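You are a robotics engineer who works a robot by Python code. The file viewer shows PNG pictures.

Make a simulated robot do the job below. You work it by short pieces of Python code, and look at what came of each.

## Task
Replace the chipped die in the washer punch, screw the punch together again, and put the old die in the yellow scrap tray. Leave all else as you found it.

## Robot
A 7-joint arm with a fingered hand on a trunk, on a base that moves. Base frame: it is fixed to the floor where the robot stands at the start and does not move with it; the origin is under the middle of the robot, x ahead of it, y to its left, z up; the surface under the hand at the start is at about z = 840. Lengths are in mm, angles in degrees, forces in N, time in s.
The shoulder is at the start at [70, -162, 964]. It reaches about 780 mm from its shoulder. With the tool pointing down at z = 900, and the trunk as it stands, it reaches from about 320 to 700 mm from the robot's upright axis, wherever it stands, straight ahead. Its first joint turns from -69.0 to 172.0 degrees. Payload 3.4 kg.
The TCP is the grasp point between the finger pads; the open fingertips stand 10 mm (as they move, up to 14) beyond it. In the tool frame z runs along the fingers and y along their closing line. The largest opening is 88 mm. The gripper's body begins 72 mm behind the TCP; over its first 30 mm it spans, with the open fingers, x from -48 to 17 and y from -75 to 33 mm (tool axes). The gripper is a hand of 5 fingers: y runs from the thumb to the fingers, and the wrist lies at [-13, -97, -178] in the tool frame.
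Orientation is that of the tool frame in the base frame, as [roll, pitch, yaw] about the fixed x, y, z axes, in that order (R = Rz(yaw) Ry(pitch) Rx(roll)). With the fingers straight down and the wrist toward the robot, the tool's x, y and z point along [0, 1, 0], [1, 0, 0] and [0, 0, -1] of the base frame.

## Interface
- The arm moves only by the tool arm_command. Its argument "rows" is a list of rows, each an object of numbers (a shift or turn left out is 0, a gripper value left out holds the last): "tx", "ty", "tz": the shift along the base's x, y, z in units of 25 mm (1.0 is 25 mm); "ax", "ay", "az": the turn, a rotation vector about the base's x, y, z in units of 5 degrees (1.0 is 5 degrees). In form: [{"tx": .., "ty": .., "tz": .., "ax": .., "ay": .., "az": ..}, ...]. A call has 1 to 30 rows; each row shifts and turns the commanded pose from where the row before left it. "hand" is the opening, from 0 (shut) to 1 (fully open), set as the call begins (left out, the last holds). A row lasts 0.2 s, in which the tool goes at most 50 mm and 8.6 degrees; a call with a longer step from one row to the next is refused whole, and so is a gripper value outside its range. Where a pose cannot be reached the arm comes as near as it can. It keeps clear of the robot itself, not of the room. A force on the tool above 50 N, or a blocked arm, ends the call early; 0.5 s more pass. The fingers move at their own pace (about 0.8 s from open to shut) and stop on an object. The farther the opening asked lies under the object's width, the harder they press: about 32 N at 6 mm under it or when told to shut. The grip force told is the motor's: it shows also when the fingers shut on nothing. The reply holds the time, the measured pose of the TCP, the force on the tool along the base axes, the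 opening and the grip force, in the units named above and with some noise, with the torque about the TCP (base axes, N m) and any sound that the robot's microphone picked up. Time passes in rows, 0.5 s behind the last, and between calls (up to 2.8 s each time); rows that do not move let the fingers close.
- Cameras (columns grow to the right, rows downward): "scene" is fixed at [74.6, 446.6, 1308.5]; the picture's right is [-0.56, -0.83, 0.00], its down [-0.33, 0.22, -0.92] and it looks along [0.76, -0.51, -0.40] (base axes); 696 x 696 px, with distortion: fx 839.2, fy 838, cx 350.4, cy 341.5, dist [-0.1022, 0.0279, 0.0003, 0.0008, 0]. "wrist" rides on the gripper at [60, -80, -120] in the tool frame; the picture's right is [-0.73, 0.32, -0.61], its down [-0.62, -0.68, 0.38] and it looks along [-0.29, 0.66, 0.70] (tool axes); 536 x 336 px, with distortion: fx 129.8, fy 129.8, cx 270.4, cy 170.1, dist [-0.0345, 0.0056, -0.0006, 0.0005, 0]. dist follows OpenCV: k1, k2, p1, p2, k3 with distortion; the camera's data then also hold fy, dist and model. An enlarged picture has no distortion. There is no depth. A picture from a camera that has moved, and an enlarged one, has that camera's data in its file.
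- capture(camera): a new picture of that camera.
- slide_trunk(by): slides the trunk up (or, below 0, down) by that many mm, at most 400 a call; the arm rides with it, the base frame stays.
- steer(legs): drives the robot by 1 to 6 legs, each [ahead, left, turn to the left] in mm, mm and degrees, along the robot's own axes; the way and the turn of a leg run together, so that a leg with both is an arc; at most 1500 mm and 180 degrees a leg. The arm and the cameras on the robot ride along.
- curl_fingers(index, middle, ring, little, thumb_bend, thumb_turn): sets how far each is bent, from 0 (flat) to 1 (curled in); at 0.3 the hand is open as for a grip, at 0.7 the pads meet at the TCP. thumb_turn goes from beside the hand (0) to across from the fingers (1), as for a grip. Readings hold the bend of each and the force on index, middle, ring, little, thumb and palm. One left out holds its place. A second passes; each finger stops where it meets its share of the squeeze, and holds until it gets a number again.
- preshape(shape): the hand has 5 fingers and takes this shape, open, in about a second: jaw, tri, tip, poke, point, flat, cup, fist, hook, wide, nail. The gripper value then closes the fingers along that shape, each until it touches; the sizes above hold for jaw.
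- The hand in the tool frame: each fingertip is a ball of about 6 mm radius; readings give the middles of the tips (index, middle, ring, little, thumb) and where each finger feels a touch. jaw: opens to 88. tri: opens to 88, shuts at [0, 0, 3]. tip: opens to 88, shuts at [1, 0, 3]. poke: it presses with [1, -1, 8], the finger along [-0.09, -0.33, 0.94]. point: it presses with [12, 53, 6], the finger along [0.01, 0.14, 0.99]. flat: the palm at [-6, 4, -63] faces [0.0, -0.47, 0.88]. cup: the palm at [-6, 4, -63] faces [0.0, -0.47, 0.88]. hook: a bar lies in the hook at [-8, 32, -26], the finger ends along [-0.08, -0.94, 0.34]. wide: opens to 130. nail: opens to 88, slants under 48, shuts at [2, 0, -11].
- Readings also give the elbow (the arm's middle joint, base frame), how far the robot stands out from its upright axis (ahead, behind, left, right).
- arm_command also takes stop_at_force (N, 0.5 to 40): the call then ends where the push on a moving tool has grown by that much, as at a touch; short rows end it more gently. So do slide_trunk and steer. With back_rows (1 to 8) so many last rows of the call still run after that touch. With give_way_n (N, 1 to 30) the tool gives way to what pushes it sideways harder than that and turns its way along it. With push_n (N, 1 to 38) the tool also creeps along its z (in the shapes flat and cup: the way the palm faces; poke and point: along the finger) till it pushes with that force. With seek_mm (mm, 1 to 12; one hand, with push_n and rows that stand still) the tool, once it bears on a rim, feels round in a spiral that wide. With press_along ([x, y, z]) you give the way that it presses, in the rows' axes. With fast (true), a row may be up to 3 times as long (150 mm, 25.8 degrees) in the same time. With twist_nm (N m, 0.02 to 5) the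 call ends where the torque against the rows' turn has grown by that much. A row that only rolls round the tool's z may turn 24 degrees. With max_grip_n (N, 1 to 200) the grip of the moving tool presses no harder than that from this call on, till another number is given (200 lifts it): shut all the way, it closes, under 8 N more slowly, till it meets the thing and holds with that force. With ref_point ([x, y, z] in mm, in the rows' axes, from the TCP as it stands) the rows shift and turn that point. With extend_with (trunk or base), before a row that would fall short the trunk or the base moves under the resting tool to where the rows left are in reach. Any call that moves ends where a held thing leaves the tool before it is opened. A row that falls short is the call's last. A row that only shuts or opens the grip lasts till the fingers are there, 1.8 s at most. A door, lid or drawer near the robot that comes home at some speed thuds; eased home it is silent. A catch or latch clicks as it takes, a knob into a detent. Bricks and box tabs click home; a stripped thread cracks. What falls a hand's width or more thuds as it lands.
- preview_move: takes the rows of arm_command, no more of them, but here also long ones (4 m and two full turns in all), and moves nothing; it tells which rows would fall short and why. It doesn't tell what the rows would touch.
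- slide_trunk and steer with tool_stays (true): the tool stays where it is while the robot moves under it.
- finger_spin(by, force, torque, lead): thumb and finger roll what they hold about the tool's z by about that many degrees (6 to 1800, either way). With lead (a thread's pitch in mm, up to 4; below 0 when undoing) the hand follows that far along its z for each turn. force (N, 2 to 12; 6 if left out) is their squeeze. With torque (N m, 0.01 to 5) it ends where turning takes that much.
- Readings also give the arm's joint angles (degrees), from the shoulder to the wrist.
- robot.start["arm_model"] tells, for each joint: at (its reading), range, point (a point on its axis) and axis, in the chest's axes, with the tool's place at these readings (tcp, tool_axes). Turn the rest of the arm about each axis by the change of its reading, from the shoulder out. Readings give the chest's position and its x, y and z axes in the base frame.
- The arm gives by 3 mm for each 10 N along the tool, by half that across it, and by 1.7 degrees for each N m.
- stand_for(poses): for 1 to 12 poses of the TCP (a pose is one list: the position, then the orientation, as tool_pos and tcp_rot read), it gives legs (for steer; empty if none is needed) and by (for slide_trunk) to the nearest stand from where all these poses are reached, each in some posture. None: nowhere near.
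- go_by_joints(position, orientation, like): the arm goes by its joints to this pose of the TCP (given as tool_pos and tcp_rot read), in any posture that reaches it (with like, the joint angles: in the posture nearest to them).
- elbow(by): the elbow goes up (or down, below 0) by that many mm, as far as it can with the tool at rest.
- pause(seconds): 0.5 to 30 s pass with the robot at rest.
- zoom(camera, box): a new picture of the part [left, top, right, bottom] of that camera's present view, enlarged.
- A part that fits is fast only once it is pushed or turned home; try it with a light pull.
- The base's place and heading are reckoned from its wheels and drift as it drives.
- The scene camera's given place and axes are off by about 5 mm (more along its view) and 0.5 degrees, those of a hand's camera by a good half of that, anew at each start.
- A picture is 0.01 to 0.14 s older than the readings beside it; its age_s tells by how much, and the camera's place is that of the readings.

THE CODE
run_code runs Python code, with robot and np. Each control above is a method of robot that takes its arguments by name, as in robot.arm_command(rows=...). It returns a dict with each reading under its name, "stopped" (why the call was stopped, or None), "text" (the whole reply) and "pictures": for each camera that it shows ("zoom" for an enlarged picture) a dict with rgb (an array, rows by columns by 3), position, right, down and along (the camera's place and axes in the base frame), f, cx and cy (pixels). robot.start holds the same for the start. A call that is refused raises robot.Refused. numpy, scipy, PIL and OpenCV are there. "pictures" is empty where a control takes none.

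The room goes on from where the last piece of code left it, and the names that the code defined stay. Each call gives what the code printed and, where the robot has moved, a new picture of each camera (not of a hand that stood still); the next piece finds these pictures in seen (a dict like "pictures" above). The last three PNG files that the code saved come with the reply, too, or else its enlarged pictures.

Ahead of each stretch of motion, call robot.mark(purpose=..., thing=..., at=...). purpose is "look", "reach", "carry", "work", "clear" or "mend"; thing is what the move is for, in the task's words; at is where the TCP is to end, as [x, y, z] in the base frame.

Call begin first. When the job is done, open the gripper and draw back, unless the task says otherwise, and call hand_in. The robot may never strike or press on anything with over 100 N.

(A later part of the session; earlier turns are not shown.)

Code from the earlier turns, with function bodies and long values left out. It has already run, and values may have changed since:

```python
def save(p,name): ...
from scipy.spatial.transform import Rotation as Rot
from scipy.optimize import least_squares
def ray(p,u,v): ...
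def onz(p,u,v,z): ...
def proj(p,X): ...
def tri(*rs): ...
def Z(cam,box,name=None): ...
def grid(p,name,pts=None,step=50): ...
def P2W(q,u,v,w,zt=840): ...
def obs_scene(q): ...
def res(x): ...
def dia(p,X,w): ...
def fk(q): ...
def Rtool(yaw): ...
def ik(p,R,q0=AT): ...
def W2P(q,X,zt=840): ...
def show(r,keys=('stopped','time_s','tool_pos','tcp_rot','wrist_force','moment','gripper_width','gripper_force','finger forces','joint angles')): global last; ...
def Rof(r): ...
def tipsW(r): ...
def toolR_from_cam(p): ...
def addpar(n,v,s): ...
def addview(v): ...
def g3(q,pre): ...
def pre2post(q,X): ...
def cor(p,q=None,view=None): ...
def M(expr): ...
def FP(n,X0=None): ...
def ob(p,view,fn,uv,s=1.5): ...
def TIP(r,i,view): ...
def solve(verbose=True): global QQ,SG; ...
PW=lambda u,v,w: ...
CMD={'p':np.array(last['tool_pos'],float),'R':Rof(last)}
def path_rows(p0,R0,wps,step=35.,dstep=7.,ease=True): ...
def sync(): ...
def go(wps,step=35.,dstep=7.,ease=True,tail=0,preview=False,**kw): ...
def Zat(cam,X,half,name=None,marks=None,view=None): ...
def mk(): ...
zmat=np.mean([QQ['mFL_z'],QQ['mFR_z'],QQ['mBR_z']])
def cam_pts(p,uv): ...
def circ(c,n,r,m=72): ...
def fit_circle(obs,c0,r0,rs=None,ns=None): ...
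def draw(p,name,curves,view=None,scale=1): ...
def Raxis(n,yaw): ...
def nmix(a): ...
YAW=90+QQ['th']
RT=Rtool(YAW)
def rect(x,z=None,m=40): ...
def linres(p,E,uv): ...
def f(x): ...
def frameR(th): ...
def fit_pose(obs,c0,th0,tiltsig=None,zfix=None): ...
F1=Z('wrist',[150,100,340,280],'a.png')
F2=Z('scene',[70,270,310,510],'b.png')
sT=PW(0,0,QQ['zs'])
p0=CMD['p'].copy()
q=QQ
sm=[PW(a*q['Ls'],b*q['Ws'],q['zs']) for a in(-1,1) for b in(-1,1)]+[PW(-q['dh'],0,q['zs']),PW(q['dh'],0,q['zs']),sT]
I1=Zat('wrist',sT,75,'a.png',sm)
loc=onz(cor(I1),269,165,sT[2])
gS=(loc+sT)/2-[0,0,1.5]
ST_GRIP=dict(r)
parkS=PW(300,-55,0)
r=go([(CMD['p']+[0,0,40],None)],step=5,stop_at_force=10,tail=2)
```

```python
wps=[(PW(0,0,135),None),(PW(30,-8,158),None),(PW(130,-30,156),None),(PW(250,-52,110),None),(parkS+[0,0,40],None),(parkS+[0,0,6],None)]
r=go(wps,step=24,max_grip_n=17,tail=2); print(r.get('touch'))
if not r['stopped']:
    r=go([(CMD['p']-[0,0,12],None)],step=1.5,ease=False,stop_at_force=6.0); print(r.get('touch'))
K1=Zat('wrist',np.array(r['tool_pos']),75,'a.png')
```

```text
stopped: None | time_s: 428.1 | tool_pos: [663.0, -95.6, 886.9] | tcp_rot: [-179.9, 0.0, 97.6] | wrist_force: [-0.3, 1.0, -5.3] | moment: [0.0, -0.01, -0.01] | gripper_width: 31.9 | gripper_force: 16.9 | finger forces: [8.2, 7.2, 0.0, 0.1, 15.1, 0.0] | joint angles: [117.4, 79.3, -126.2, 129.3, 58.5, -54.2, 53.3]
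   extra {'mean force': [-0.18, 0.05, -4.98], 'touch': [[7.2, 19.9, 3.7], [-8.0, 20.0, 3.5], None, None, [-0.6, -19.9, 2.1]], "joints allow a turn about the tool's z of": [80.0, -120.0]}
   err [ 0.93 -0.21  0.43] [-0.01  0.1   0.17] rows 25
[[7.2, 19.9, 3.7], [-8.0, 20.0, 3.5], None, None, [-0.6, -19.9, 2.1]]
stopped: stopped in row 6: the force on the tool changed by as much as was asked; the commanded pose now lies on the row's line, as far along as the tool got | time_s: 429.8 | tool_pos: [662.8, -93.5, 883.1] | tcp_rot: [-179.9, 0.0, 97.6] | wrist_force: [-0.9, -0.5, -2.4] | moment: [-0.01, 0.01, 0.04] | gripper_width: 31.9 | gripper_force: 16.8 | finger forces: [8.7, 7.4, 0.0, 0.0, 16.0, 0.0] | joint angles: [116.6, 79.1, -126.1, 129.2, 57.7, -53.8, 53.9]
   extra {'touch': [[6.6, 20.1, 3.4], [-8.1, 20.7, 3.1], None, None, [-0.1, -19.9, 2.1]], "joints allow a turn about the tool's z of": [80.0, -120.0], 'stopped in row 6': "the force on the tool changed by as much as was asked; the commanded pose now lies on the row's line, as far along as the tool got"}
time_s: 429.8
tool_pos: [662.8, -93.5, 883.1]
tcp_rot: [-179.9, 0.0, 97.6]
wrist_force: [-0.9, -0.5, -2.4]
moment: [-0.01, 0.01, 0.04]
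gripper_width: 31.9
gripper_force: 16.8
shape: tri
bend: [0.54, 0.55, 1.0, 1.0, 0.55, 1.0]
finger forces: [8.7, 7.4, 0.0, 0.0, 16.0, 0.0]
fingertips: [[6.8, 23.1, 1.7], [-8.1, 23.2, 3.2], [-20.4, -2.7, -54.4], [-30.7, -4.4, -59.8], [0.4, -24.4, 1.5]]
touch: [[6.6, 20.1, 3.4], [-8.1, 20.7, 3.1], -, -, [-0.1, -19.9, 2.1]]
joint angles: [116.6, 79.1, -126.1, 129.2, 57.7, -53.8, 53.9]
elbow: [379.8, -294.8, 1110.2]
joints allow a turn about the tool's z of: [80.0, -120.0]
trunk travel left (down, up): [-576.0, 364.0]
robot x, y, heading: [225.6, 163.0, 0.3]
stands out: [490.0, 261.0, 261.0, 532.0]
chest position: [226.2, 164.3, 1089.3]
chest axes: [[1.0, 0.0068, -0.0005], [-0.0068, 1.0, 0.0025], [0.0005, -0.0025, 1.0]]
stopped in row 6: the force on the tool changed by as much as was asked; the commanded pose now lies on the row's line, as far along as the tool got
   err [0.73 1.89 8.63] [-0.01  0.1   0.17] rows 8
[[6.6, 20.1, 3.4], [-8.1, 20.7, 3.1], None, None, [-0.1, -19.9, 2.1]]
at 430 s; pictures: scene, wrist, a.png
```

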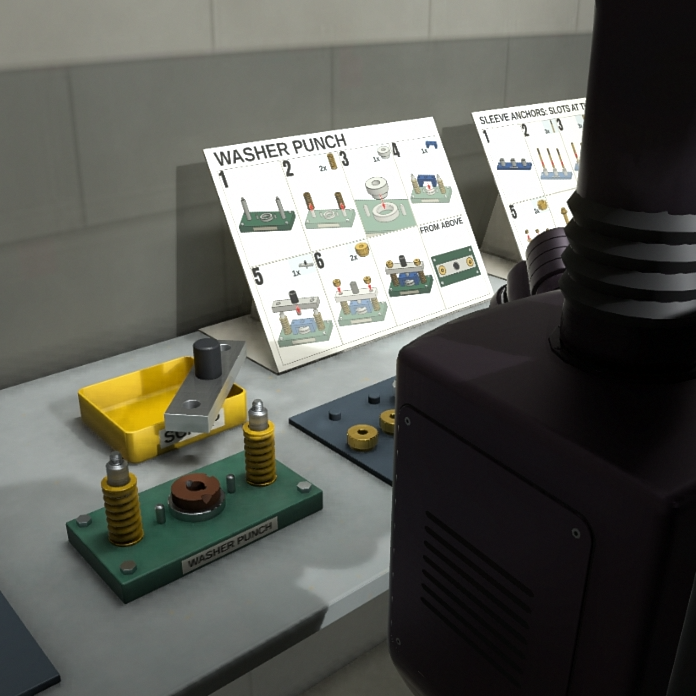

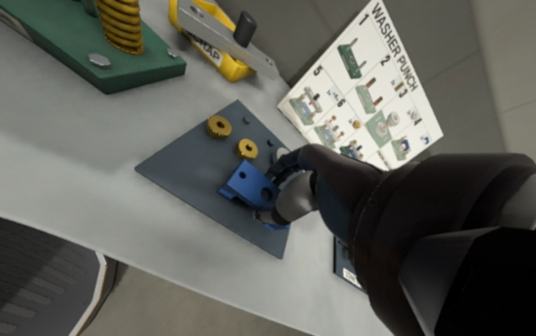

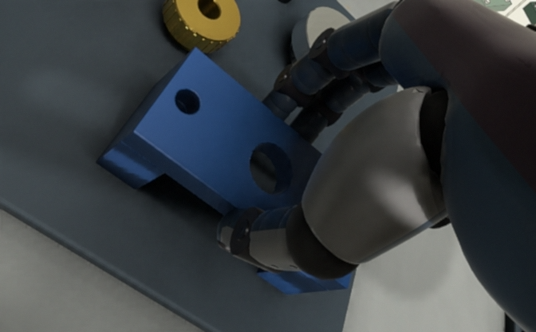

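```python
r=go([(CMD['p']-[0,0,1.8],None)],tail=2)
ST_SET=dict(r)
robot.mark(purpose='clear',thing='blue stripper bridge',at=(CMD['p']+[0,0,40]).tolist())
r=go([(CMD['p'],None)],hand=0.68,tail=1)
K2=Zat('wrist',np.array(r['tool_pos']),75,'a.png'); stK=r
K3=Zat('scene',PW(0,0,35),58,None)
q=QQ
draw(K3,'b.png',[circ(PW(0,0,44),[0,0,1],21.7),circ(PW(0,0,30.3),[0,0,1],26),circ(PW(0,0,q['Hb']),[0,0,1],26),[PW(-q['dh'],0,38),PW(q['dh'],0,38)]])
```

```text
stopped: None | time_s: 430.5 | tool_pos: [662.7, -93.5, 882.8] | tcp_rot: [-179.9, 0.0, 97.6] | wrist_force: [0.4, 0.5, 0.0] | moment: [-0.01, -0.01, -0.01] | gripper_width: 32.0 | gripper_force: 16.8 | finger forces: [8.3, 8.5, 0.0, 0.0, 15.7, 0.0] | joint angles: [116.5, 79.2, -126.1, 129.2, 57.6, -53.7, 53.9]
   extra {'mean force': [0.56, 0.33, -0.31], 'touch': [[7.0, 19.8, 3.2], [-6.3, 20.3, 3.4], None, None, [0.4, -20.0, 1.8]], "joints allow a turn about the tool's z of": [80.0, -120.0]}
   err [-0.1  0.   1.5] [0. 0. 0.] rows 3
stopped: None | time_s: 432.7 | tool_pos: [661.4, -96.2, 881.2] | tcp_rot: [-179.9, 0.0, 97.6] | wrist_force: [0.2, -0.8, -0.1] | moment: [-0.02, 0.01, -0.03] | gripper_width: 61.2 | gripper_force: 0.0 | finger forces: [0.0, 0.0, 0.1, 0.0, 0.0, 0.0] | joint angles: [116.4, 79.3, -126.1, 129.3, 57.6, -53.8, 53.8]
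   extra {'mean force': [-0.18, 0.05, -0.22], "joints allow a turn about the tool's z of": [80.0, -120.0]}
   err [-1.4 -2.7 -0.1] [0. 0. 0.] rows 2
at 433 s; pictures: scene, wrist, a.png, b.png
```

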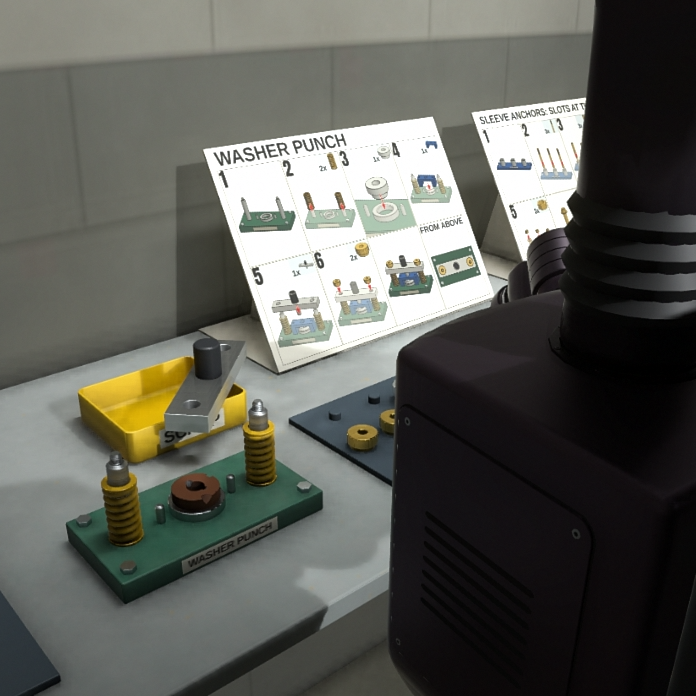

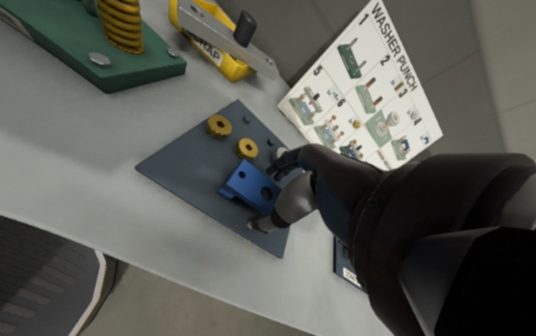

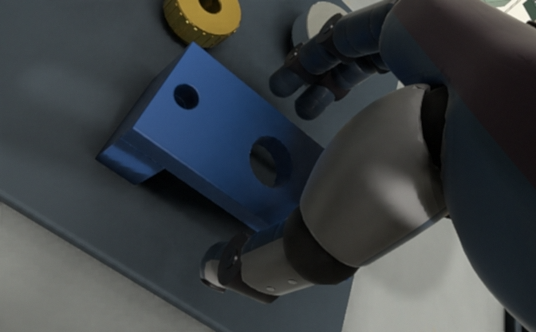

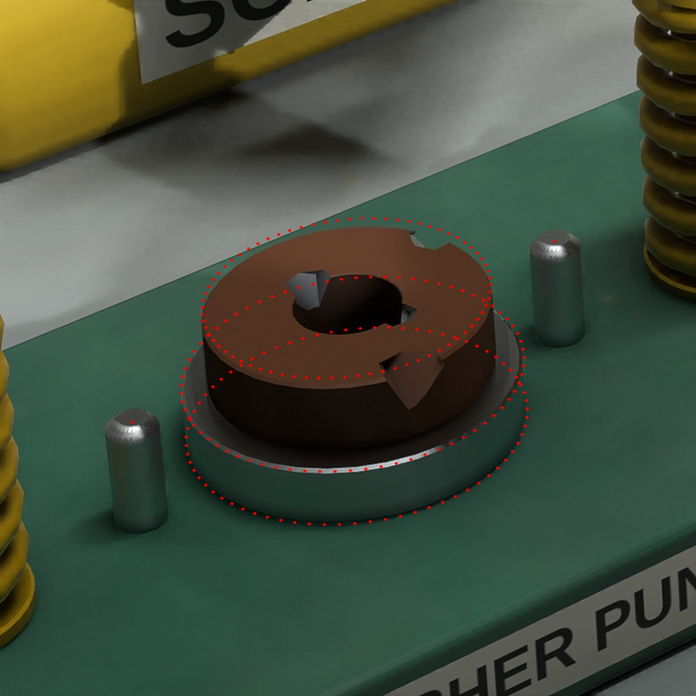

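```python
dT=PW(0,0,42.6)
for uv in [(380,363),(445,358),(410,240),(445,250)]:
    X=W2P(QQ,onz(cor(K3),*uv,dT[2]),QQ['zt']); print(X,np.degrees(np.arctan2(X[1],X[0])))
robot.mark(purpose='reach',thing='old chipped die',at=(dT-[0,0,1.5]).tolist())
p0=CMD['p'].copy(); RD=Rtool(YAW+14)
r=go([(p0+[0,0,40],None),(PW(170,-35,125),None),(PW(80,-10,132),Rtool(YAW+5)),(PW(10,0,126),Rtool(YAW+12)),(PW(0,0,100),RD),(dT+[0,0,20],RD)],step=32,tail=1); stL=r
L1=Zat('wrist',dT,60,None); L2=Zat('scene',dT+[0,0,5],58,None)
draw(L1,'a.png',[circ(dT,[0,0,1],21.7)],scale=2); draw(L2,'b.png',[circ(dT,[0,0,1],21.7),tipsW(r)])
```

```text
[ -4.66 -16.94  42.6 ] -105.3762033061528
[  3.43 -22.16  42.6 ] -81.19270286552808
[16.7   8.77 42.6 ] 27.71667161747635
[19.31  2.82 42.6 ] 8.304147979848315
stopped: None | time_s: 436.5 | tool_pos: [678.4, 208.1, 903.3] | tcp_rot: [179.9, -0.2, 111.6] | wrist_force: [-0.9, 0.4, 0.7] | moment: [-0.02, 0.0, -0.03] | gripper_width: 61.1 | gripper_force: 0.1 | finger forces: [0.1, 0.1, 0.1, 0.0, 0.0, 0.0] | joint angles: [107.7, 22.4, -111.6, 121.0, 56.9, -63.5, 89.7]
   extra {"joints allow a turn about the tool's z of": [100.0, -40.0]}
   err [ 0.56 -1.11 -1.17] [ 0.22 -0.02  0.17] rows 18
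at 437 s; pictures: scene, wrist, a.png, b.png
```

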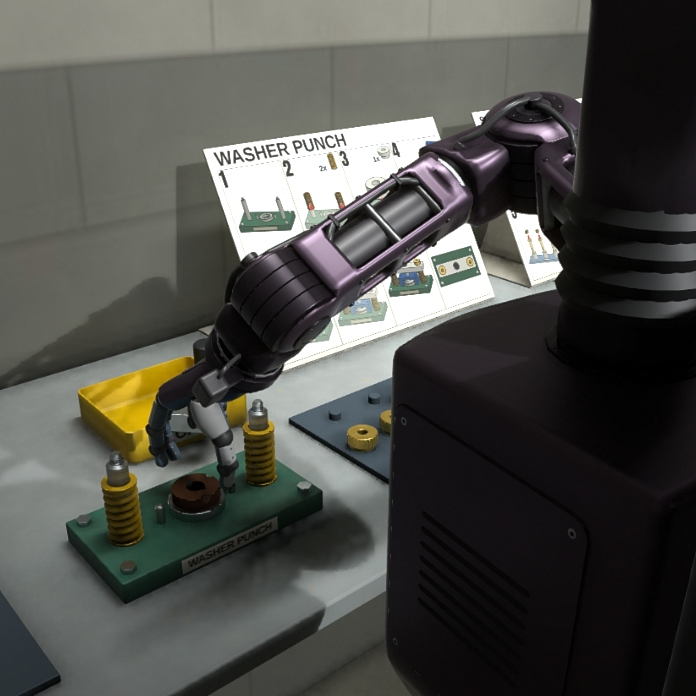

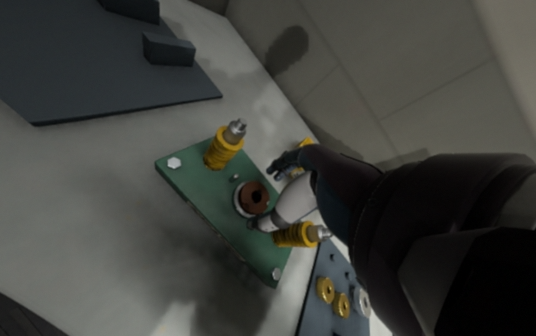

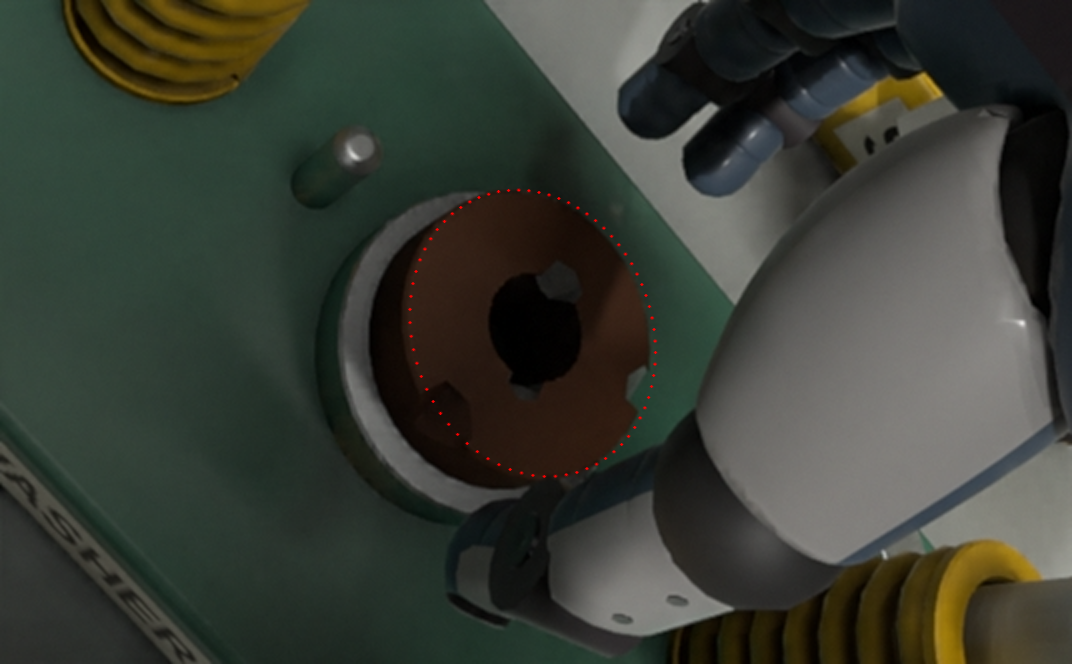

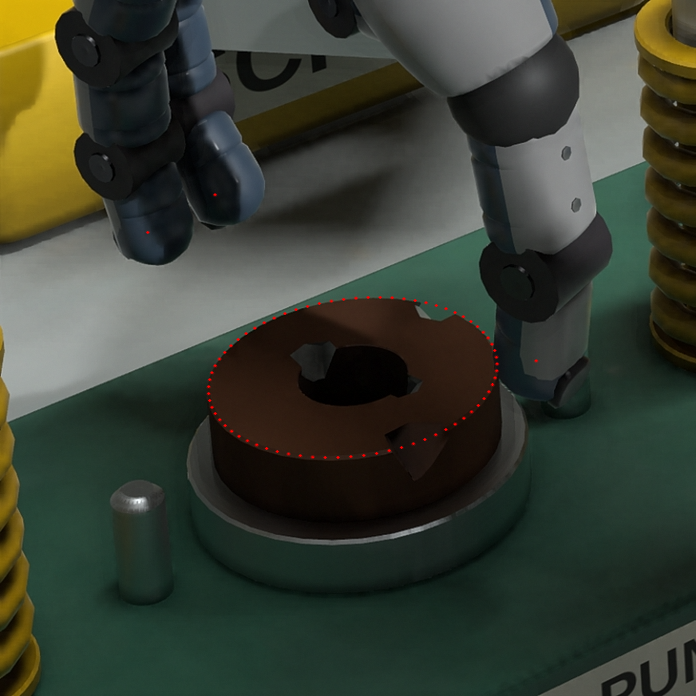

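```python
gD=dT+[-0.8,0.3,-1.9]
CMD['p']=(CMD['p']+np.array(last['tool_pos']))/2
r=go([(gD,RD)],step=10)
r=go([(CMD['p']+0.4*(gD-np.array(r['tool_pos'])),None)],hand=0,max_grip_n=12,tail=6); print(r['fingertips'],r.get('touch'))
OD_GRIP=dict(r)
L3=Zat('wrist',dT,60,'c.png')
if min(r['finger forces'][0],r['finger forces'][1],r['finger forces'][4])>2:
    dropD=PW(42,192,0); dropD[2]=868
    robot.mark(purpose='carry',thing='old chipped die',at=dropD.tolist())
    r=go([(CMD['p']+[0,0,26],None)],step=5,stop_at_force=10,tail=2); print(r['fingertips'],r.get('touch'))
L1=Zat('wrist',dT,60,'a.png'); L2=Zat('scene',dT+[0,0,5],58,'b.png')
```

```text
stopped: None | time_s: 437.6 | tool_pos: [676.6, 208.2, 881.4] | tcp_rot: [180.0, -0.2, 111.5] | wrist_force: [0.7, 0.2, -0.6] | moment: [0.01, 0.01, -0.01] | gripper_width: 61.1 | gripper_force: 0.0 | finger forces: [0.0, 0.0, 0.1, 0.1, 0.1, 0.1] | joint angles: [104.6, 21.9, -112.8, 120.9, 52.8, -63.8, 91.6]
   extra {"joints allow a turn about the tool's z of": [110.0, -40.0]}
   err [-0.44 -1.31 -1.17] [0.19 0.07 0.07] rows 4
stopped: None | time_s: 440.0 | tool_pos: [677.2, 209.4, 882.8] | tcp_rot: [179.9, -0.2, 111.5] | wrist_force: [1.3, 0.6, -0.1] | moment: [0.01, -0.02, 0.01] | gripper_width: 35.2 | gripper_force: 12.3 | finger forces: [5.9, 6.8, 0.0, 0.0, 10.7, 0.1] | joint angles: [104.6, 21.7, -112.7, 120.8, 52.9, -63.8, 91.6]
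   extra {'mean force': [1.45, 0.54, 0.23], 'touch': [[6.1, 20.7, 2.8], [-5.5, 21.4, 3.4], None, None, [-0.3, -22.6, 2.6]], "joints allow a turn about the tool's z of": [110.0, -40.0]}
   err [-0.01 -0.63 -0.24] [ 0.22 -0.02  0.07] rows 7
[[7.7, 23.6, 3.1], [-7.4, 24.2, 3.9], [-21.2, -5.7, -52.8], [-31.6, -6.2, -56.8], [-0.4, -25.5, 3.2]] [[6.1, 20.7, 2.8], [-5.5, 21.4, 3.4], None, None, [-0.3, -22.6, 2.6]]
stopped: None | time_s: 442.2 | tool_pos: [676.6, 209.6, 907.5] | tcp_rot: [179.8, -0.1, 111.6] | wrist_force: [-0.2, 0.1, -1.8] | moment: [-0.01, 0.01, 0.02] | gripper_width: 34.8 | gripper_force: 11.7 | finger forces: [5.4, 6.4, 0.1, 0.0, 11.3, 0.0] | joint angles: [107.7, 22.5, -110.4, 121.1, 57.7, -64.4, 89.1]
   extra {'mean force': [-0.4, -0.09, -1.66], 'touch': [[7.3, 20.3, 3.4], [-6.6, 20.5, 3.3], None, None, [-0.4, -22.4, 3.1]], "joints allow a turn about the tool's z of": [100.0, -40.0]}
   err [-0.61 -0.43 -1.54] [ 0.17 -0.15  0.17] rows 10
[[7.7, 23.6, 3.1], [-6.9, 23.2, 4.1], [-21.4, -3.7, -55.3], [-31.4, -5.2, -59.1], [-0.4, -25.5, 3.2]] [[7.3, 20.3, 3.4], [-6.6, 20.5, 3.3], None, None, [-0.4, -22.4, 3.1]]
at 442 s; pictures: scene, wrist, c.png, a.png, b.png
```

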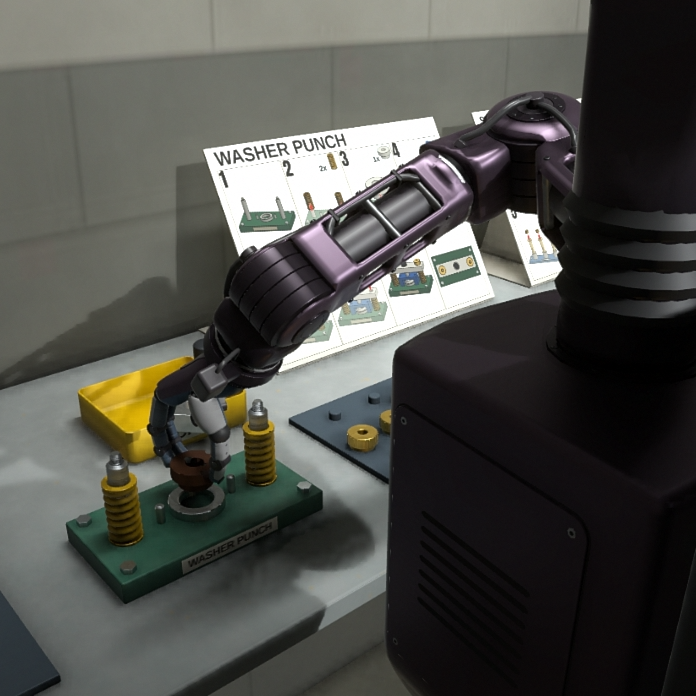

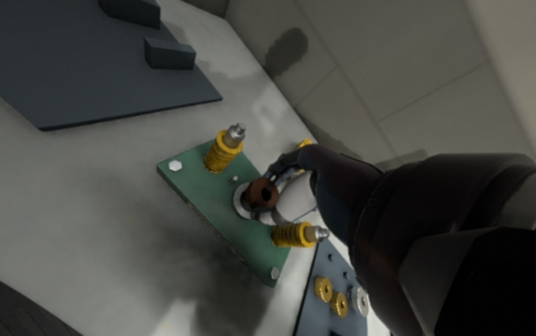

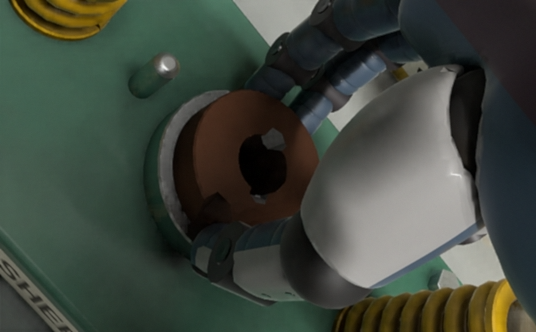

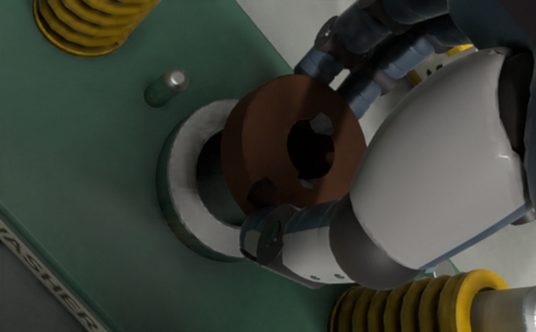

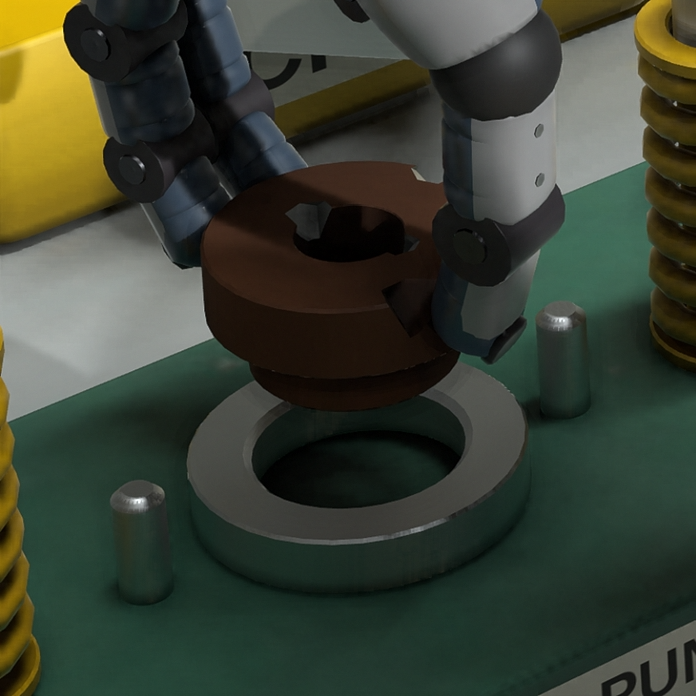

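```python
dropD=PW(38,196,0); dropD[2]=865
wps=[(PW(0,8,100),Rtool(YAW+12)),(PW(8,60,112),Rtool(YAW+8)),(PW(28,160,108),Rtool(YAW+2)),(dropD+[0,0,58],RT),(dropD+[0,0,7],RT)]
rows,_,_=path_rows(CMD['p'],CMD['R'],wps+[(dropD-[0,0,4],RT)],24)
pv=robot.preview_move(rows=rows)['text']; print(pv)
if pv.startswith('every row'):
    r=go(wps,step=24,tail=1); print(r.get('touch'))
    if not r['stopped']:
        r=go([(CMD['p']-[0,0,13],None)],step=1.5,ease=False,stop_at_force=3.0); print(r.get('touch'))
L1=Zat('wrist',dropD,75,'a.png'); L2=Zat('scene',dropD+[0,0,30],100,'b.png')
```

```text
every row is in reach
fingertips at the last pose, as now bent (base frame): [[899.0, 207.0, 857.0], [900.0, 192.0, 856.0], [875.0, 175.0, 915.0], [875.0, 165.0, 919.0], [850.0, 192.0, 857.0]]
stopped: None | time_s: 445.7 | tool_pos: [876.5, 194.8, 871.6] | tcp_rot: [179.9, 0.2, 97.7] | wrist_force: [0.3, -0.4, -1.8] | moment: [-0.01, 0.01, 0.0] | gripper_width: 35.2 | gripper_force: 11.6 | finger forces: [5.9, 5.9, 0.1, 0.0, 11.3, 0.0] | joint angles: [96.6, 8.9, -111.7, 64.9, 71.7, -51.6, 61.2]
   extra {'touch': [[7.2, 20.1, 3.4], [-6.2, 19.9, 4.0], None, None, [0.1, -21.7, 3.1]], "joints allow a turn about the tool's z of": [50.0, -60.0]}
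   err [-0.61 -2.05 -0.4 ] [-0.19 -0.13  0.27] rows 17
[[7.2, 20.1, 3.4], [-6.2, 19.9, 4.0], None, None, [0.1, -21.7, 3.1]]
stopped: stopped in row 8: the force on the tool changed by as much as was asked; the commanded pose now lies on the row's line, as far along as the tool got | time_s: 447.8 | tool_pos: [877.4, 197.4, 864.4] | tcp_rot: [179.9, 0.3, 97.7] | wrist_force: [0.3, 0.3, 0.6] | moment: [0.02, -0.05, 0.02] | gripper_width: 35.8 | gripper_force: 12.1 | finger forces: [5.6, 6.3, 0.0, 0.1, 11.3, 0.0] | joint angles: [95.6, 8.5, -111.7, 64.0, 71.0, -51.1, 61.2]
   extra {'touch': [[7.1, 19.9, 2.8], [-5.8, 20.0, 2.7], None, None, [0.4, -22.4, 2.7]], "joints allow a turn about the tool's z of": [50.0, -60.0], 'stopped in row 8': "the force on the tool changed by as much as was asked; the commanded pose now lies on the row's line, as far along as the tool got"}
time_s: 447.8
tool_pos: [877.4, 197.4, 864.4]
tcp_rot: [179.9, 0.3, 97.7]
wrist_force: [0.3, 0.3, 0.6]
moment: [0.02, -0.05, 0.02]
gripper_width: 35.8
gripper_force: 12.1
shape: tri
bend: [0.54, 0.54, 1.0, 1.0, 0.55, 1.0]
finger forces: [5.6, 6.3, 0.0, 0.1, 11.3, 0.0]
fingertips: [[8.0, 22.3, 3.0], [-6.7, 23.1, 2.7], [-21.1, -2.9, -54.9], [-30.8, -5.3, -59.7], [-0.5, -25.9, 2.2]]
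touch: [[7.1, 19.9, 2.8], [-5.8, 20.0, 2.7], -, -, [0.4, -22.4, 2.7]]
joint angles: [95.6, 8.5, -111.7, 64.0, 71.0, -51.1, 61.2]
elbow: [607.5, -10.2, 1107.1]
joints allow a turn about the tool's z of: [50.0, -60.0]
trunk travel left (down, up): [-575.0, 365.0]
robot x, y, heading: [225.5, 163.0, 0.3]
stands out: [706.0, 261.0, 261.0, 261.0]
chest position: [227.3, 166.1, 1088.2]
chest axes: [[1.0, 0.0068, -0.0013], [-0.0068, 1.0, 0.0008], [0.0013, -0.0008, 1.0]]
stopped in row 8: the force on the tool changed by as much as was asked; the commanded pose now lies on the row's line, as far along as the tool got
   err [0.29 0.55 5.4 ] [-0.28 -0.14  0.28] rows 9
[[7.1, 19.9, 2.8], [-5.8, 20.0, 2.7], None, None, [0.4, -22.4, 2.7]]
at 448 s; pictures: scene, wrist, a.png, b.png
```

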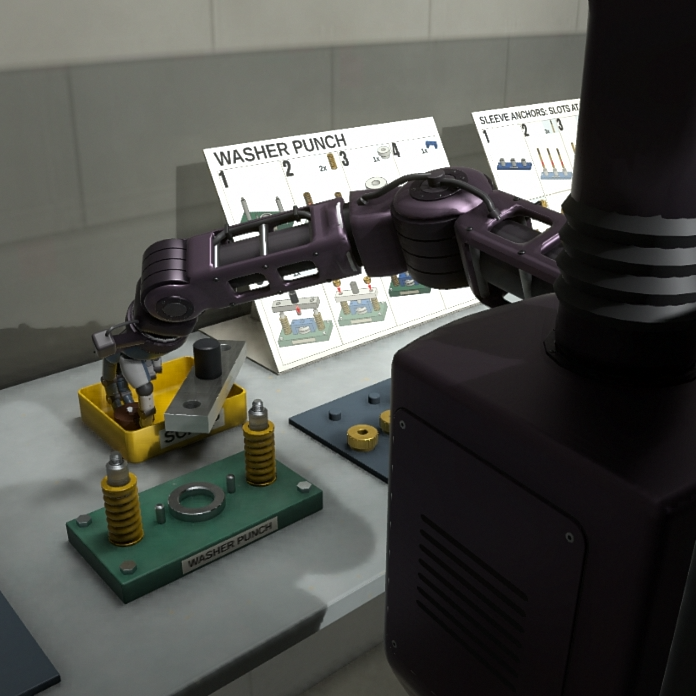

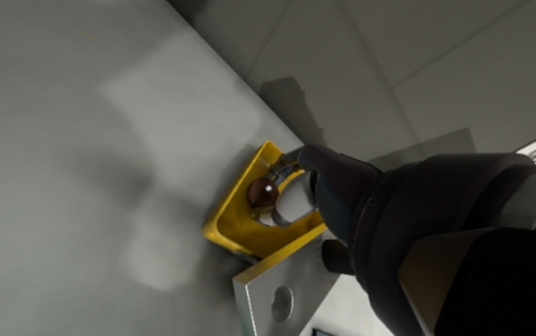

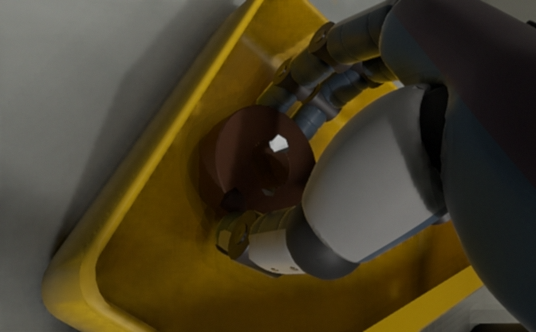

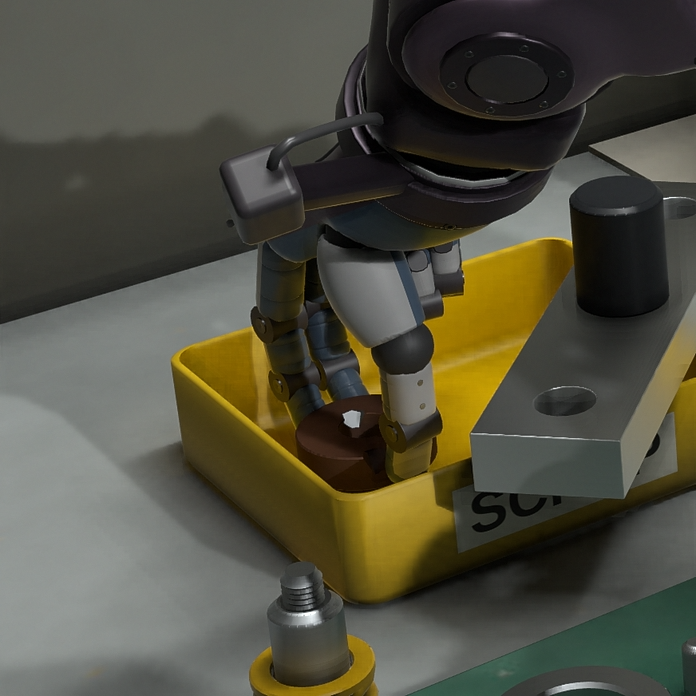

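```python
robot.mark(purpose='clear',thing='old chipped die',at=(CMD['p']+[0,0,60]).tolist())
r=go([(CMD['p'],None)],hand=0.62,tail=1)
ndT=g3(QQ,'die_')
robot.mark(purpose='reach',thing='new die',at=(ndT-[0,0,2]).tolist())
p0=CMD['p'].copy()
r=go([(p0+[0,0,65],None),(PW(50,175,122),None),(PW(150,120,126),None),(PW(270,60,105),Rtool(YAW+4)),(ndT+[0,0,50],Rtool(YAW+6)),(ndT+[0,0,22],Rtool(YAW+6))],step=34,tail=1); stM=r
M1=Zat('wrist',ndT,60,None); draw(M1,'a.png',[circ(ndT,[0,0,1],21.5)],scale=2)
M2=Z('scene',[60,320,330,590],'b.png')
```

```text
stopped: None | time_s: 449.3 | tool_pos: [877.1, 195.1, 864.3] | tcp_rot: [179.9, 0.2, 97.7] | wrist_force: [0.3, -1.1, -0.4] | moment: [0.0, 0.0, 0.03] | gripper_width: 55.2 | gripper_force: 0.0 | finger forces: [0.0, 0.1, 0.0, 0.0, 0.0, 0.0] | joint angles: [95.7, 8.8, -111.7, 64.5, 70.8, -51.2, 61.6]
   extra {'mean force': [0.3, 0.34, 0.17], "joints allow a turn about the tool's z of": [50.0, -60.0]}
   err [-0.3 -2.3 -0.1] [0.1  0.01 0.  ] rows 2
stopped: None | time_s: 453.3 | tool_pos: [755.6, -95.7, 893.0] | tcp_rot: [-179.9, -0.4, 103.4] | wrist_force: [0.1, 0.1, -0.7] | moment: [0.01, -0.02, 0.0] | gripper_width: 55.2 | gripper_force: 0.1 | finger forces: [0.0, 0.0, 0.0, 0.1, 0.0, 0.0] | joint angles: [106.7, 66.0, -114.6, 105.5, 74.3, -46.6, 34.1]
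   extra {"joints allow a turn about the tool's z of": [100.0, -80.0]}
   err [-1.09  0.45  0.55] [ 0.37  0.19 -0.02] rows 19
at 453 s; pictures: scene, wrist, a.png, b.png
```

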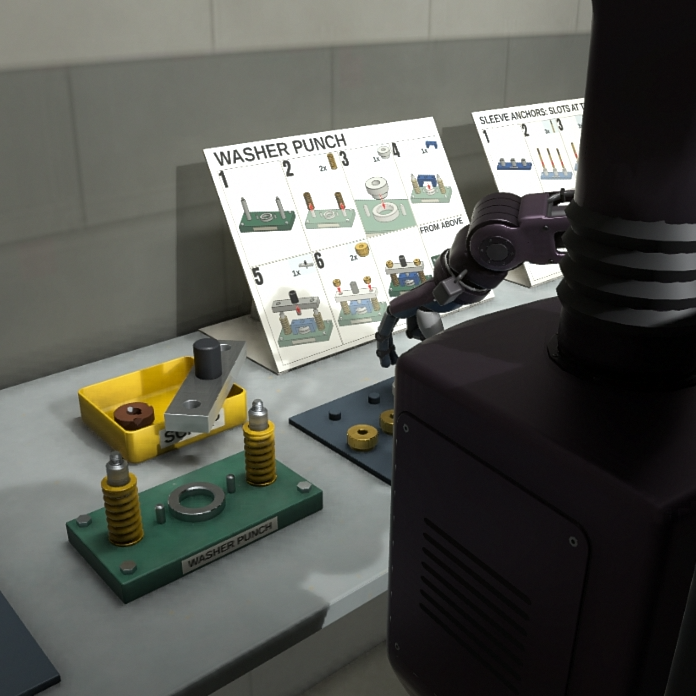

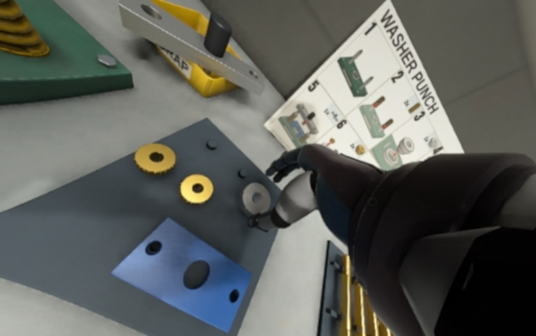

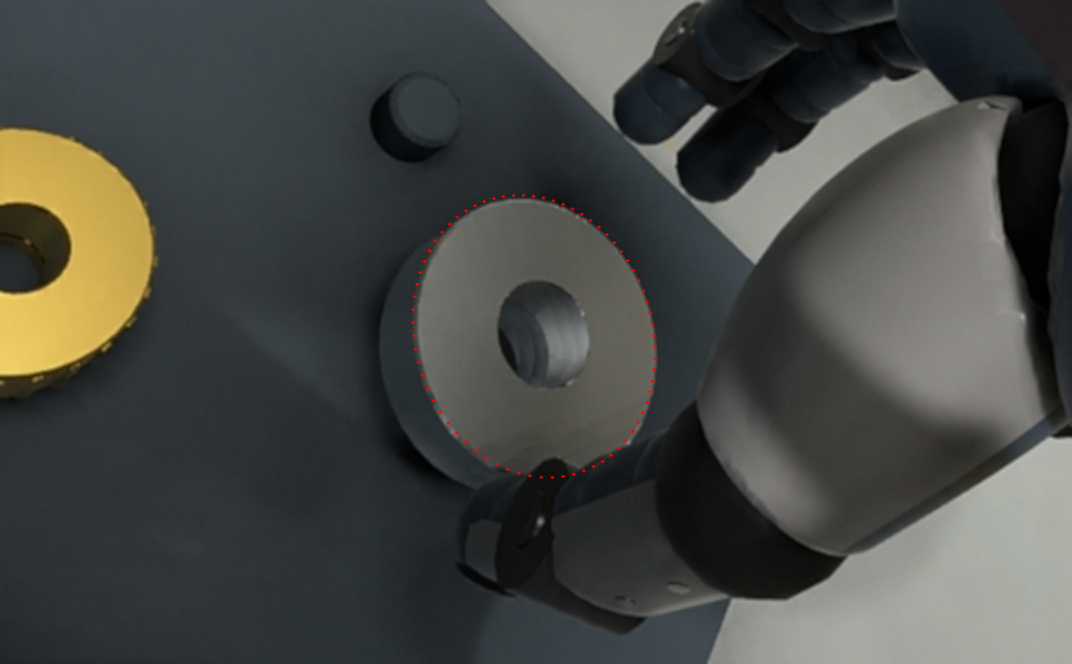

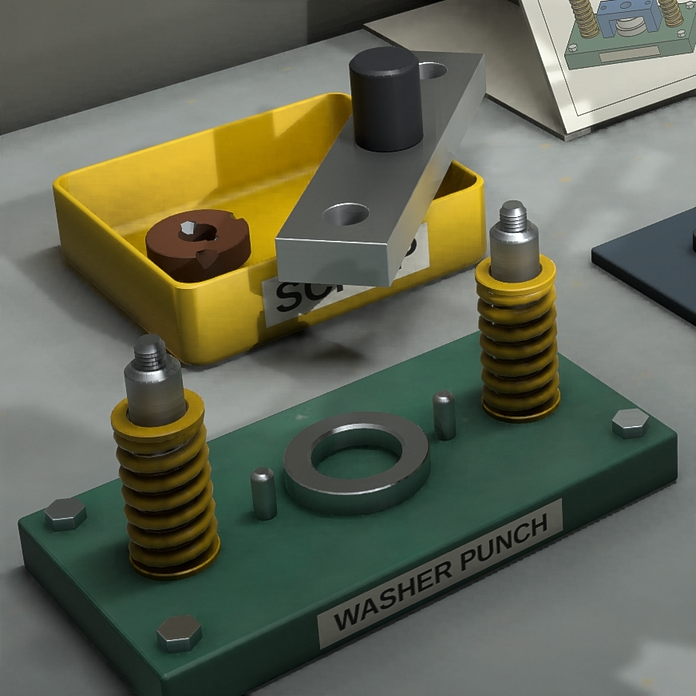

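```python
M3=Z('wrist',[100,205,270,336]); M4=Z('wrist',[125,130,225,215]); save(M3,'m3.png'); save(M4,'m4.png')
RN=Rtool(YAW+6)
gN=ndT+[0.2,-0.2,-2.6]
CMD['p']=(CMD['p']+np.array(last['tool_pos']))/2
r=go([(gN,RN)],step=10)
r=go([(CMD['p']+0.4*(gN-np.array(r['tool_pos'])),None)],hand=0,max_grip_n=12,tail=6); print(r['fingertips'],r.get('touch'))
ND_GRIP=dict(r)
if min(r['finger forces'][0],r['finger forces'][1],r['finger forces'][4])>2:
    seat=np.array([677.0,209.5,882.2])
    robot.mark(purpose='carry',thing='new die',at=seat.tolist())
    p0=CMD['p'].copy(); RD=Rtool(YAW+8)
    r=go([(p0+[0,0,35],None),(PW(220,20,115),None),(PW(120,0,140),None),(PW(30,0,138),RD),(seat+[0,0,70],RD),(seat+[0,0,19],RD)],step=28,tail=2); print(r['fingertips'],r.get('touch'))
stN=r
N1=Zat('wrist',dT,60,'a.png'); N2=Zat('scene',dT+[0,0,5],58,'b.png')
```

```text
stopped: None | time_s: 454.8 | tool_pos: [756.1, -97.7, 867.3] | tcp_rot: [-179.9, -0.4, 103.4] | wrist_force: [0.5, 0.1, -0.1] | moment: [0.01, 0.0, 0.03] | gripper_width: 55.2 | gripper_force: 0.1 | finger forces: [0.1, 0.1, 0.0, 0.0, 0.0, 0.0] | joint angles: [104.2, 65.4, -117.1, 104.8, 70.8, -42.6, 36.4]
   extra {"joints allow a turn about the tool's z of": [110.0, -90.0]}
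   err [-0.79 -1.35 -0.55] [ 0.37  0.19 -0.02] rows 5
stopped: None | time_s: 457.3 | tool_pos: [755.7, -97.3, 867.6] | tcp_rot: [-179.9, -0.4, 103.4] | wrist_force: [0.4, 0.2, 0.1] | moment: [0.03, 0.0, 0.01] | gripper_width: 36.7 | gripper_force: 8.7 | finger forces: [4.0, 4.9, 0.1, 0.0, 8.6, 0.1] | joint angles: [104.3, 65.5, -117.0, 105.0, 70.7, -42.7, 36.6]
   extra {'mean force': [0.07, 0.11, -0.18], 'touch': [[5.6, 19.7, 2.7], [-7.5, 19.7, 3.0], None, None, [1.5, -22.8, 1.8]], "joints allow a turn about the tool's z of": [110.0, -90.0]}
   err [-1.51 -1.49 -0.47] [ 0.37  0.19 -0.02] rows 7
[[6.0, 23.6, 3.1], [-6.9, 23.1, 3.0], [-21.7, -5.2, -54.2], [-30.7, -5.9, -58.5], [-0.9, -27.4, 2.1]] [[5.6, 19.7, 2.7], [-7.5, 19.7, 3.0], None, None, [1.5, -22.8, 1.8]]
stopped: None | time_s: 462.0 | tool_pos: [677.6, 210.3, 901.0] | tcp_rot: [-179.7, -0.3, 105.0] | wrist_force: [0.1, -0.4, -1.4] | moment: [-0.01, 0.0, -0.01] | gripper_width: 36.1 | gripper_force: 12.2 | finger forces: [5.8, 6.2, 0.0, 0.1, 11.4, 0.0] | joint angles: [109.0, 19.7, -112.5, 120.6, 58.1, -66.8, 97.2]
   extra {'mean force': [0.17, 0.12, -2.12], 'touch': [[7.1, 20.0, 3.6], [-5.2, 20.6, 2.7], None, None, [1.3, -22.8, 2.0]], "joints allow a turn about the tool's z of": [100.0, -50.0]}
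   err [ 0.6  0.8 -0.2] [ 0.21  0.37 -0.42] rows 23
[[6.0, 23.6, 3.1], [-6.9, 23.1, 3.0], [-20.4, -3.8, -55.4], [-31.0, -5.6, -59.7], [-0.2, -25.9, 1.7]] [[7.1, 20.0, 3.6], [-5.2, 20.6, 2.7], None, None, [1.3, -22.8, 2.0]]
at 462 s; pictures: scene, wrist, m4.png, a.png, b.png
```

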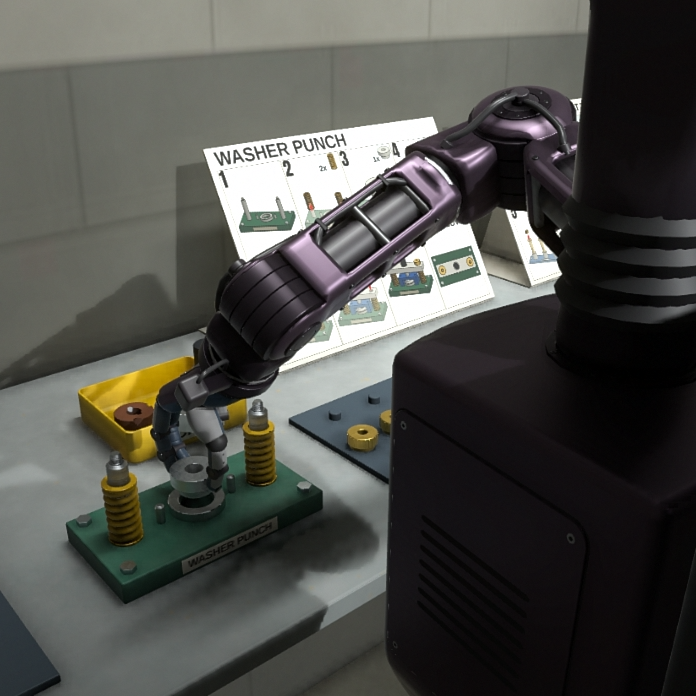

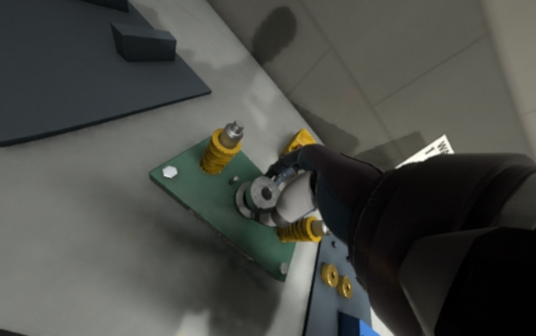

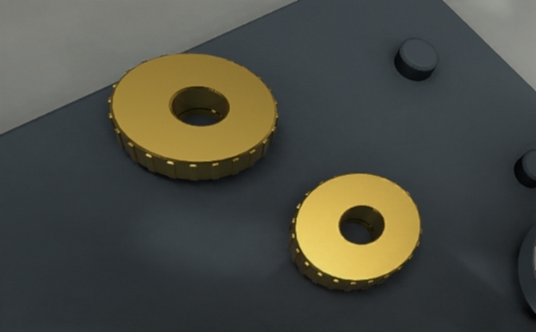

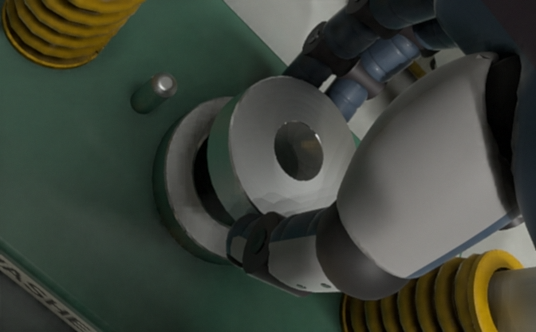

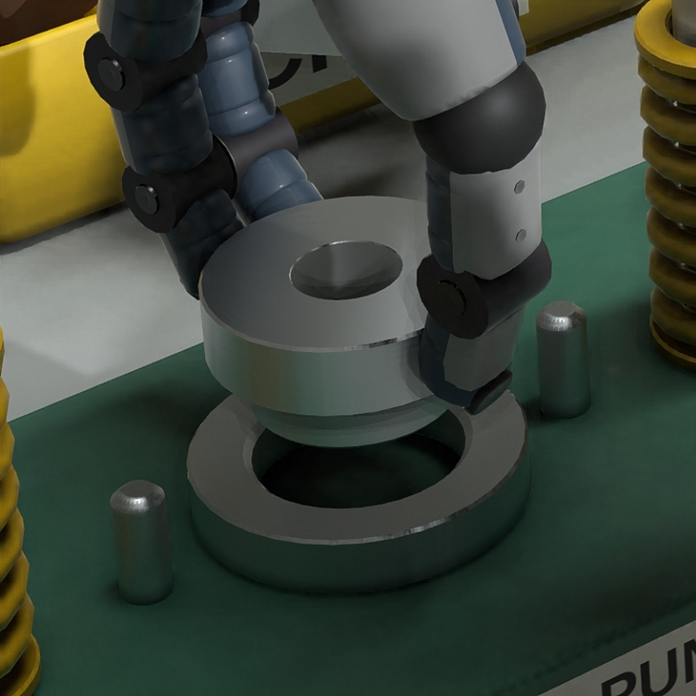

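```python
def pin_cam(p,known,ts=1.0,rs=0.12):
    """refine a wrist picture's pose on known points"""
    pc=cor(p); C=np.stack([pc['right'],pc['down'],pc['along']],1)
    def mk(x):
        o=dict(pc); o['position']=pc['position']+x[:3]; o['right'],o['down'],o['along']=(Rot.from_rotvec(np.radians(x[3:])).as_matrix()@C).T; return o
    def f(x):
        o=mk(x); return np.concatenate([(proj(o,X)[0]-uv)/s for X,uv,s in known]+[x[:3]/ts,x[3:]/rs])
    r=least_squares(f,np.zeros(6)); print('cam shift',r.x,'res',r.fun[:-6].round(1)); return mk(r.x)
pc=cor(N2)
for w in (38,39,40): print(w,proj(pc,[PW(-QQ['dh'],0,w),PW(QQ['dh'],0,w)]).ravel())
pinL=PW(-QQ['dh'],0,39.2)
pw=pin_cam(N1,[(pinL,(165.5,82),1)])
X,e=tri(ray(pc,346.5,270),ray(pw,299,151)); print(X,e,W2P(QQ,X,QQ['zt']))
c,n,rr=fit_circle([(pc,[(200,285),(215,250),(260,215),(330,198),(390,198),(215,318),(260,342),(320,349),(390,344)],(346.5,270)),(pw,[(229,130),(238,100),(275,77),(315,89),(235,175),(255,207)],(299,151))],X,21.5)
print(W2P(QQ,c,QQ['zt']))
draw(N2,'b.png',[circ(c,n,rr),circ(PW(0,0,30.8),[0,0,1],17.8),circ(c-22*n,n,15.5)])
```

```text
38 [137.19 493.26 560.31 312.5 ]
39 [136.6  487.64 559.97 307.1 ]
40 [136.01 482.01 559.64 301.71]
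cam shift [ 0.89 -0.97  0.55 -0.03 -0.04 -0.02] res [0.4 0. ]
[677.23 208.92 903.47] [0.13, 0.13] [ 0.2  -0.64 61.6 ]
circle [676.94 209.25 903.55] n [-0.   -0.01  1.  ] tilt 0.8 r 21.64 res [ 0.1  0.7 -2.3 -0.   1.3 -0.8 -0.5  1.4 -1.3 -0.2  1.  -0.3 -1.3  0.6  2.1  0.2  1.  -1.3 -0.8]
[-0.16 -0.88 61.68]
at 462 s; pictures: b.png
```

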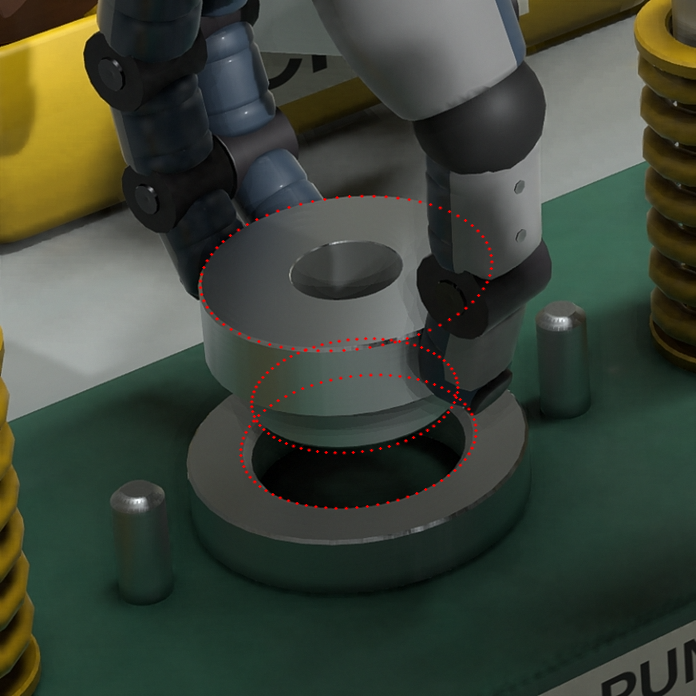

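```python
U=frameR(QQ['th'])[:,0]; V=frameR(QQ['th'])[:,1]
p0=CMD['p']+0.6*V
r=go([(p0-[0,0,5],None),(p0-[0,0,23],None)],step=2.2,ease=False,stop_at_force=7.0); print(r.get('touch'))
N1=Zat('wrist',dT,60,'a.png'); N2=Zat('scene',dT+[0,0,5],58,None)
draw(N2,'b.png',[circ(dT,[0,0,1],21.6)])
```

```text
stopped: stopped in row 11: the force on the tool changed by as much as was asked; the commanded pose now lies on the row's line, as far along as the tool got | time_s: 465.2 | tool_pos: [678.8, 209.5, 880.5] | tcp_rot: [-179.9, -0.2, 105.0] | wrist_force: [0.2, 0.7, -0.1] | moment: [0.0, -0.03, -0.01] | gripper_width: 36.2 | gripper_force: 11.8 | finger forces: [5.4, 6.8, 0.0, 0.1, 10.9, 0.1] | joint angles: [106.6, 19.2, -114.4, 120.3, 54.1, -66.3, 99.2]
   extra {'touch': [[6.8, 20.3, 3.1], [-6.5, 20.0, 2.7], None, None, [-0.2, -22.6, 2.9]], "joints allow a turn about the tool's z of": [100.0, -50.0], 'stopped in row 11': "the force on the tool changed by as much as was asked; the commanded pose now lies on the row's line, as far along as the tool got"}
time_s: 465.2
tool_pos: [678.8, 209.5, 880.5]
tcp_rot: [-179.9, -0.2, 105.0]
wrist_force: [0.2, 0.7, -0.1]
moment: [0.0, -0.03, -0.01]
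gripper_width: 36.2
gripper_force: 11.8
shape: tri
bend: [0.54, 0.55, 1.0, 1.0, 0.54, 1.0]
finger forces: [5.4, 6.8, 0.0, 0.1, 10.9, 0.1]
fingertips: [[6.8, 23.1, 3.1], [-6.9, 23.1, 3.0], [-20.4, -3.8, -55.4], [-31.0, -5.6, -59.7], [0.2, -27.3, 3.5]]
touch: [[6.8, 20.3, 3.1], [-6.5, 20.0, 2.7], -, -, [-0.2, -22.6, 2.9]]
joint angles: [106.6, 19.2, -114.4, 120.3, 54.1, -66.3, 99.2]
elbow: [585.7, -71.9, 1161.9]
joints allow a turn about the tool's z of: [100.0, -50.0]
trunk travel left (down, up): [-575.0, 365.0]
robot x, y, heading: [225.5, 163.0, 0.3]
stands out: [508.0, 261.0, 261.0, 305.0]
chest position: [226.3, 165.0, 1089.4]
chest axes: [[1.0, 0.0068, -0.001], [-0.0068, 1.0, 0.0009], [0.001, -0.0009, 1.0]]
stopped in row 11: the force on the tool changed by as much as was asked; the commanded pose now lies on the row's line, as far along as the tool got
   err [ 1.21 -0.08  2.3 ] [ 0.17  0.15 -0.43] rows 11
[[6.8, 20.3, 3.1], [-6.5, 20.0, 2.7], None, None, [-0.2, -22.6, 2.9]]
at 465 s; pictures: scene, wrist, a.png, b.png
```

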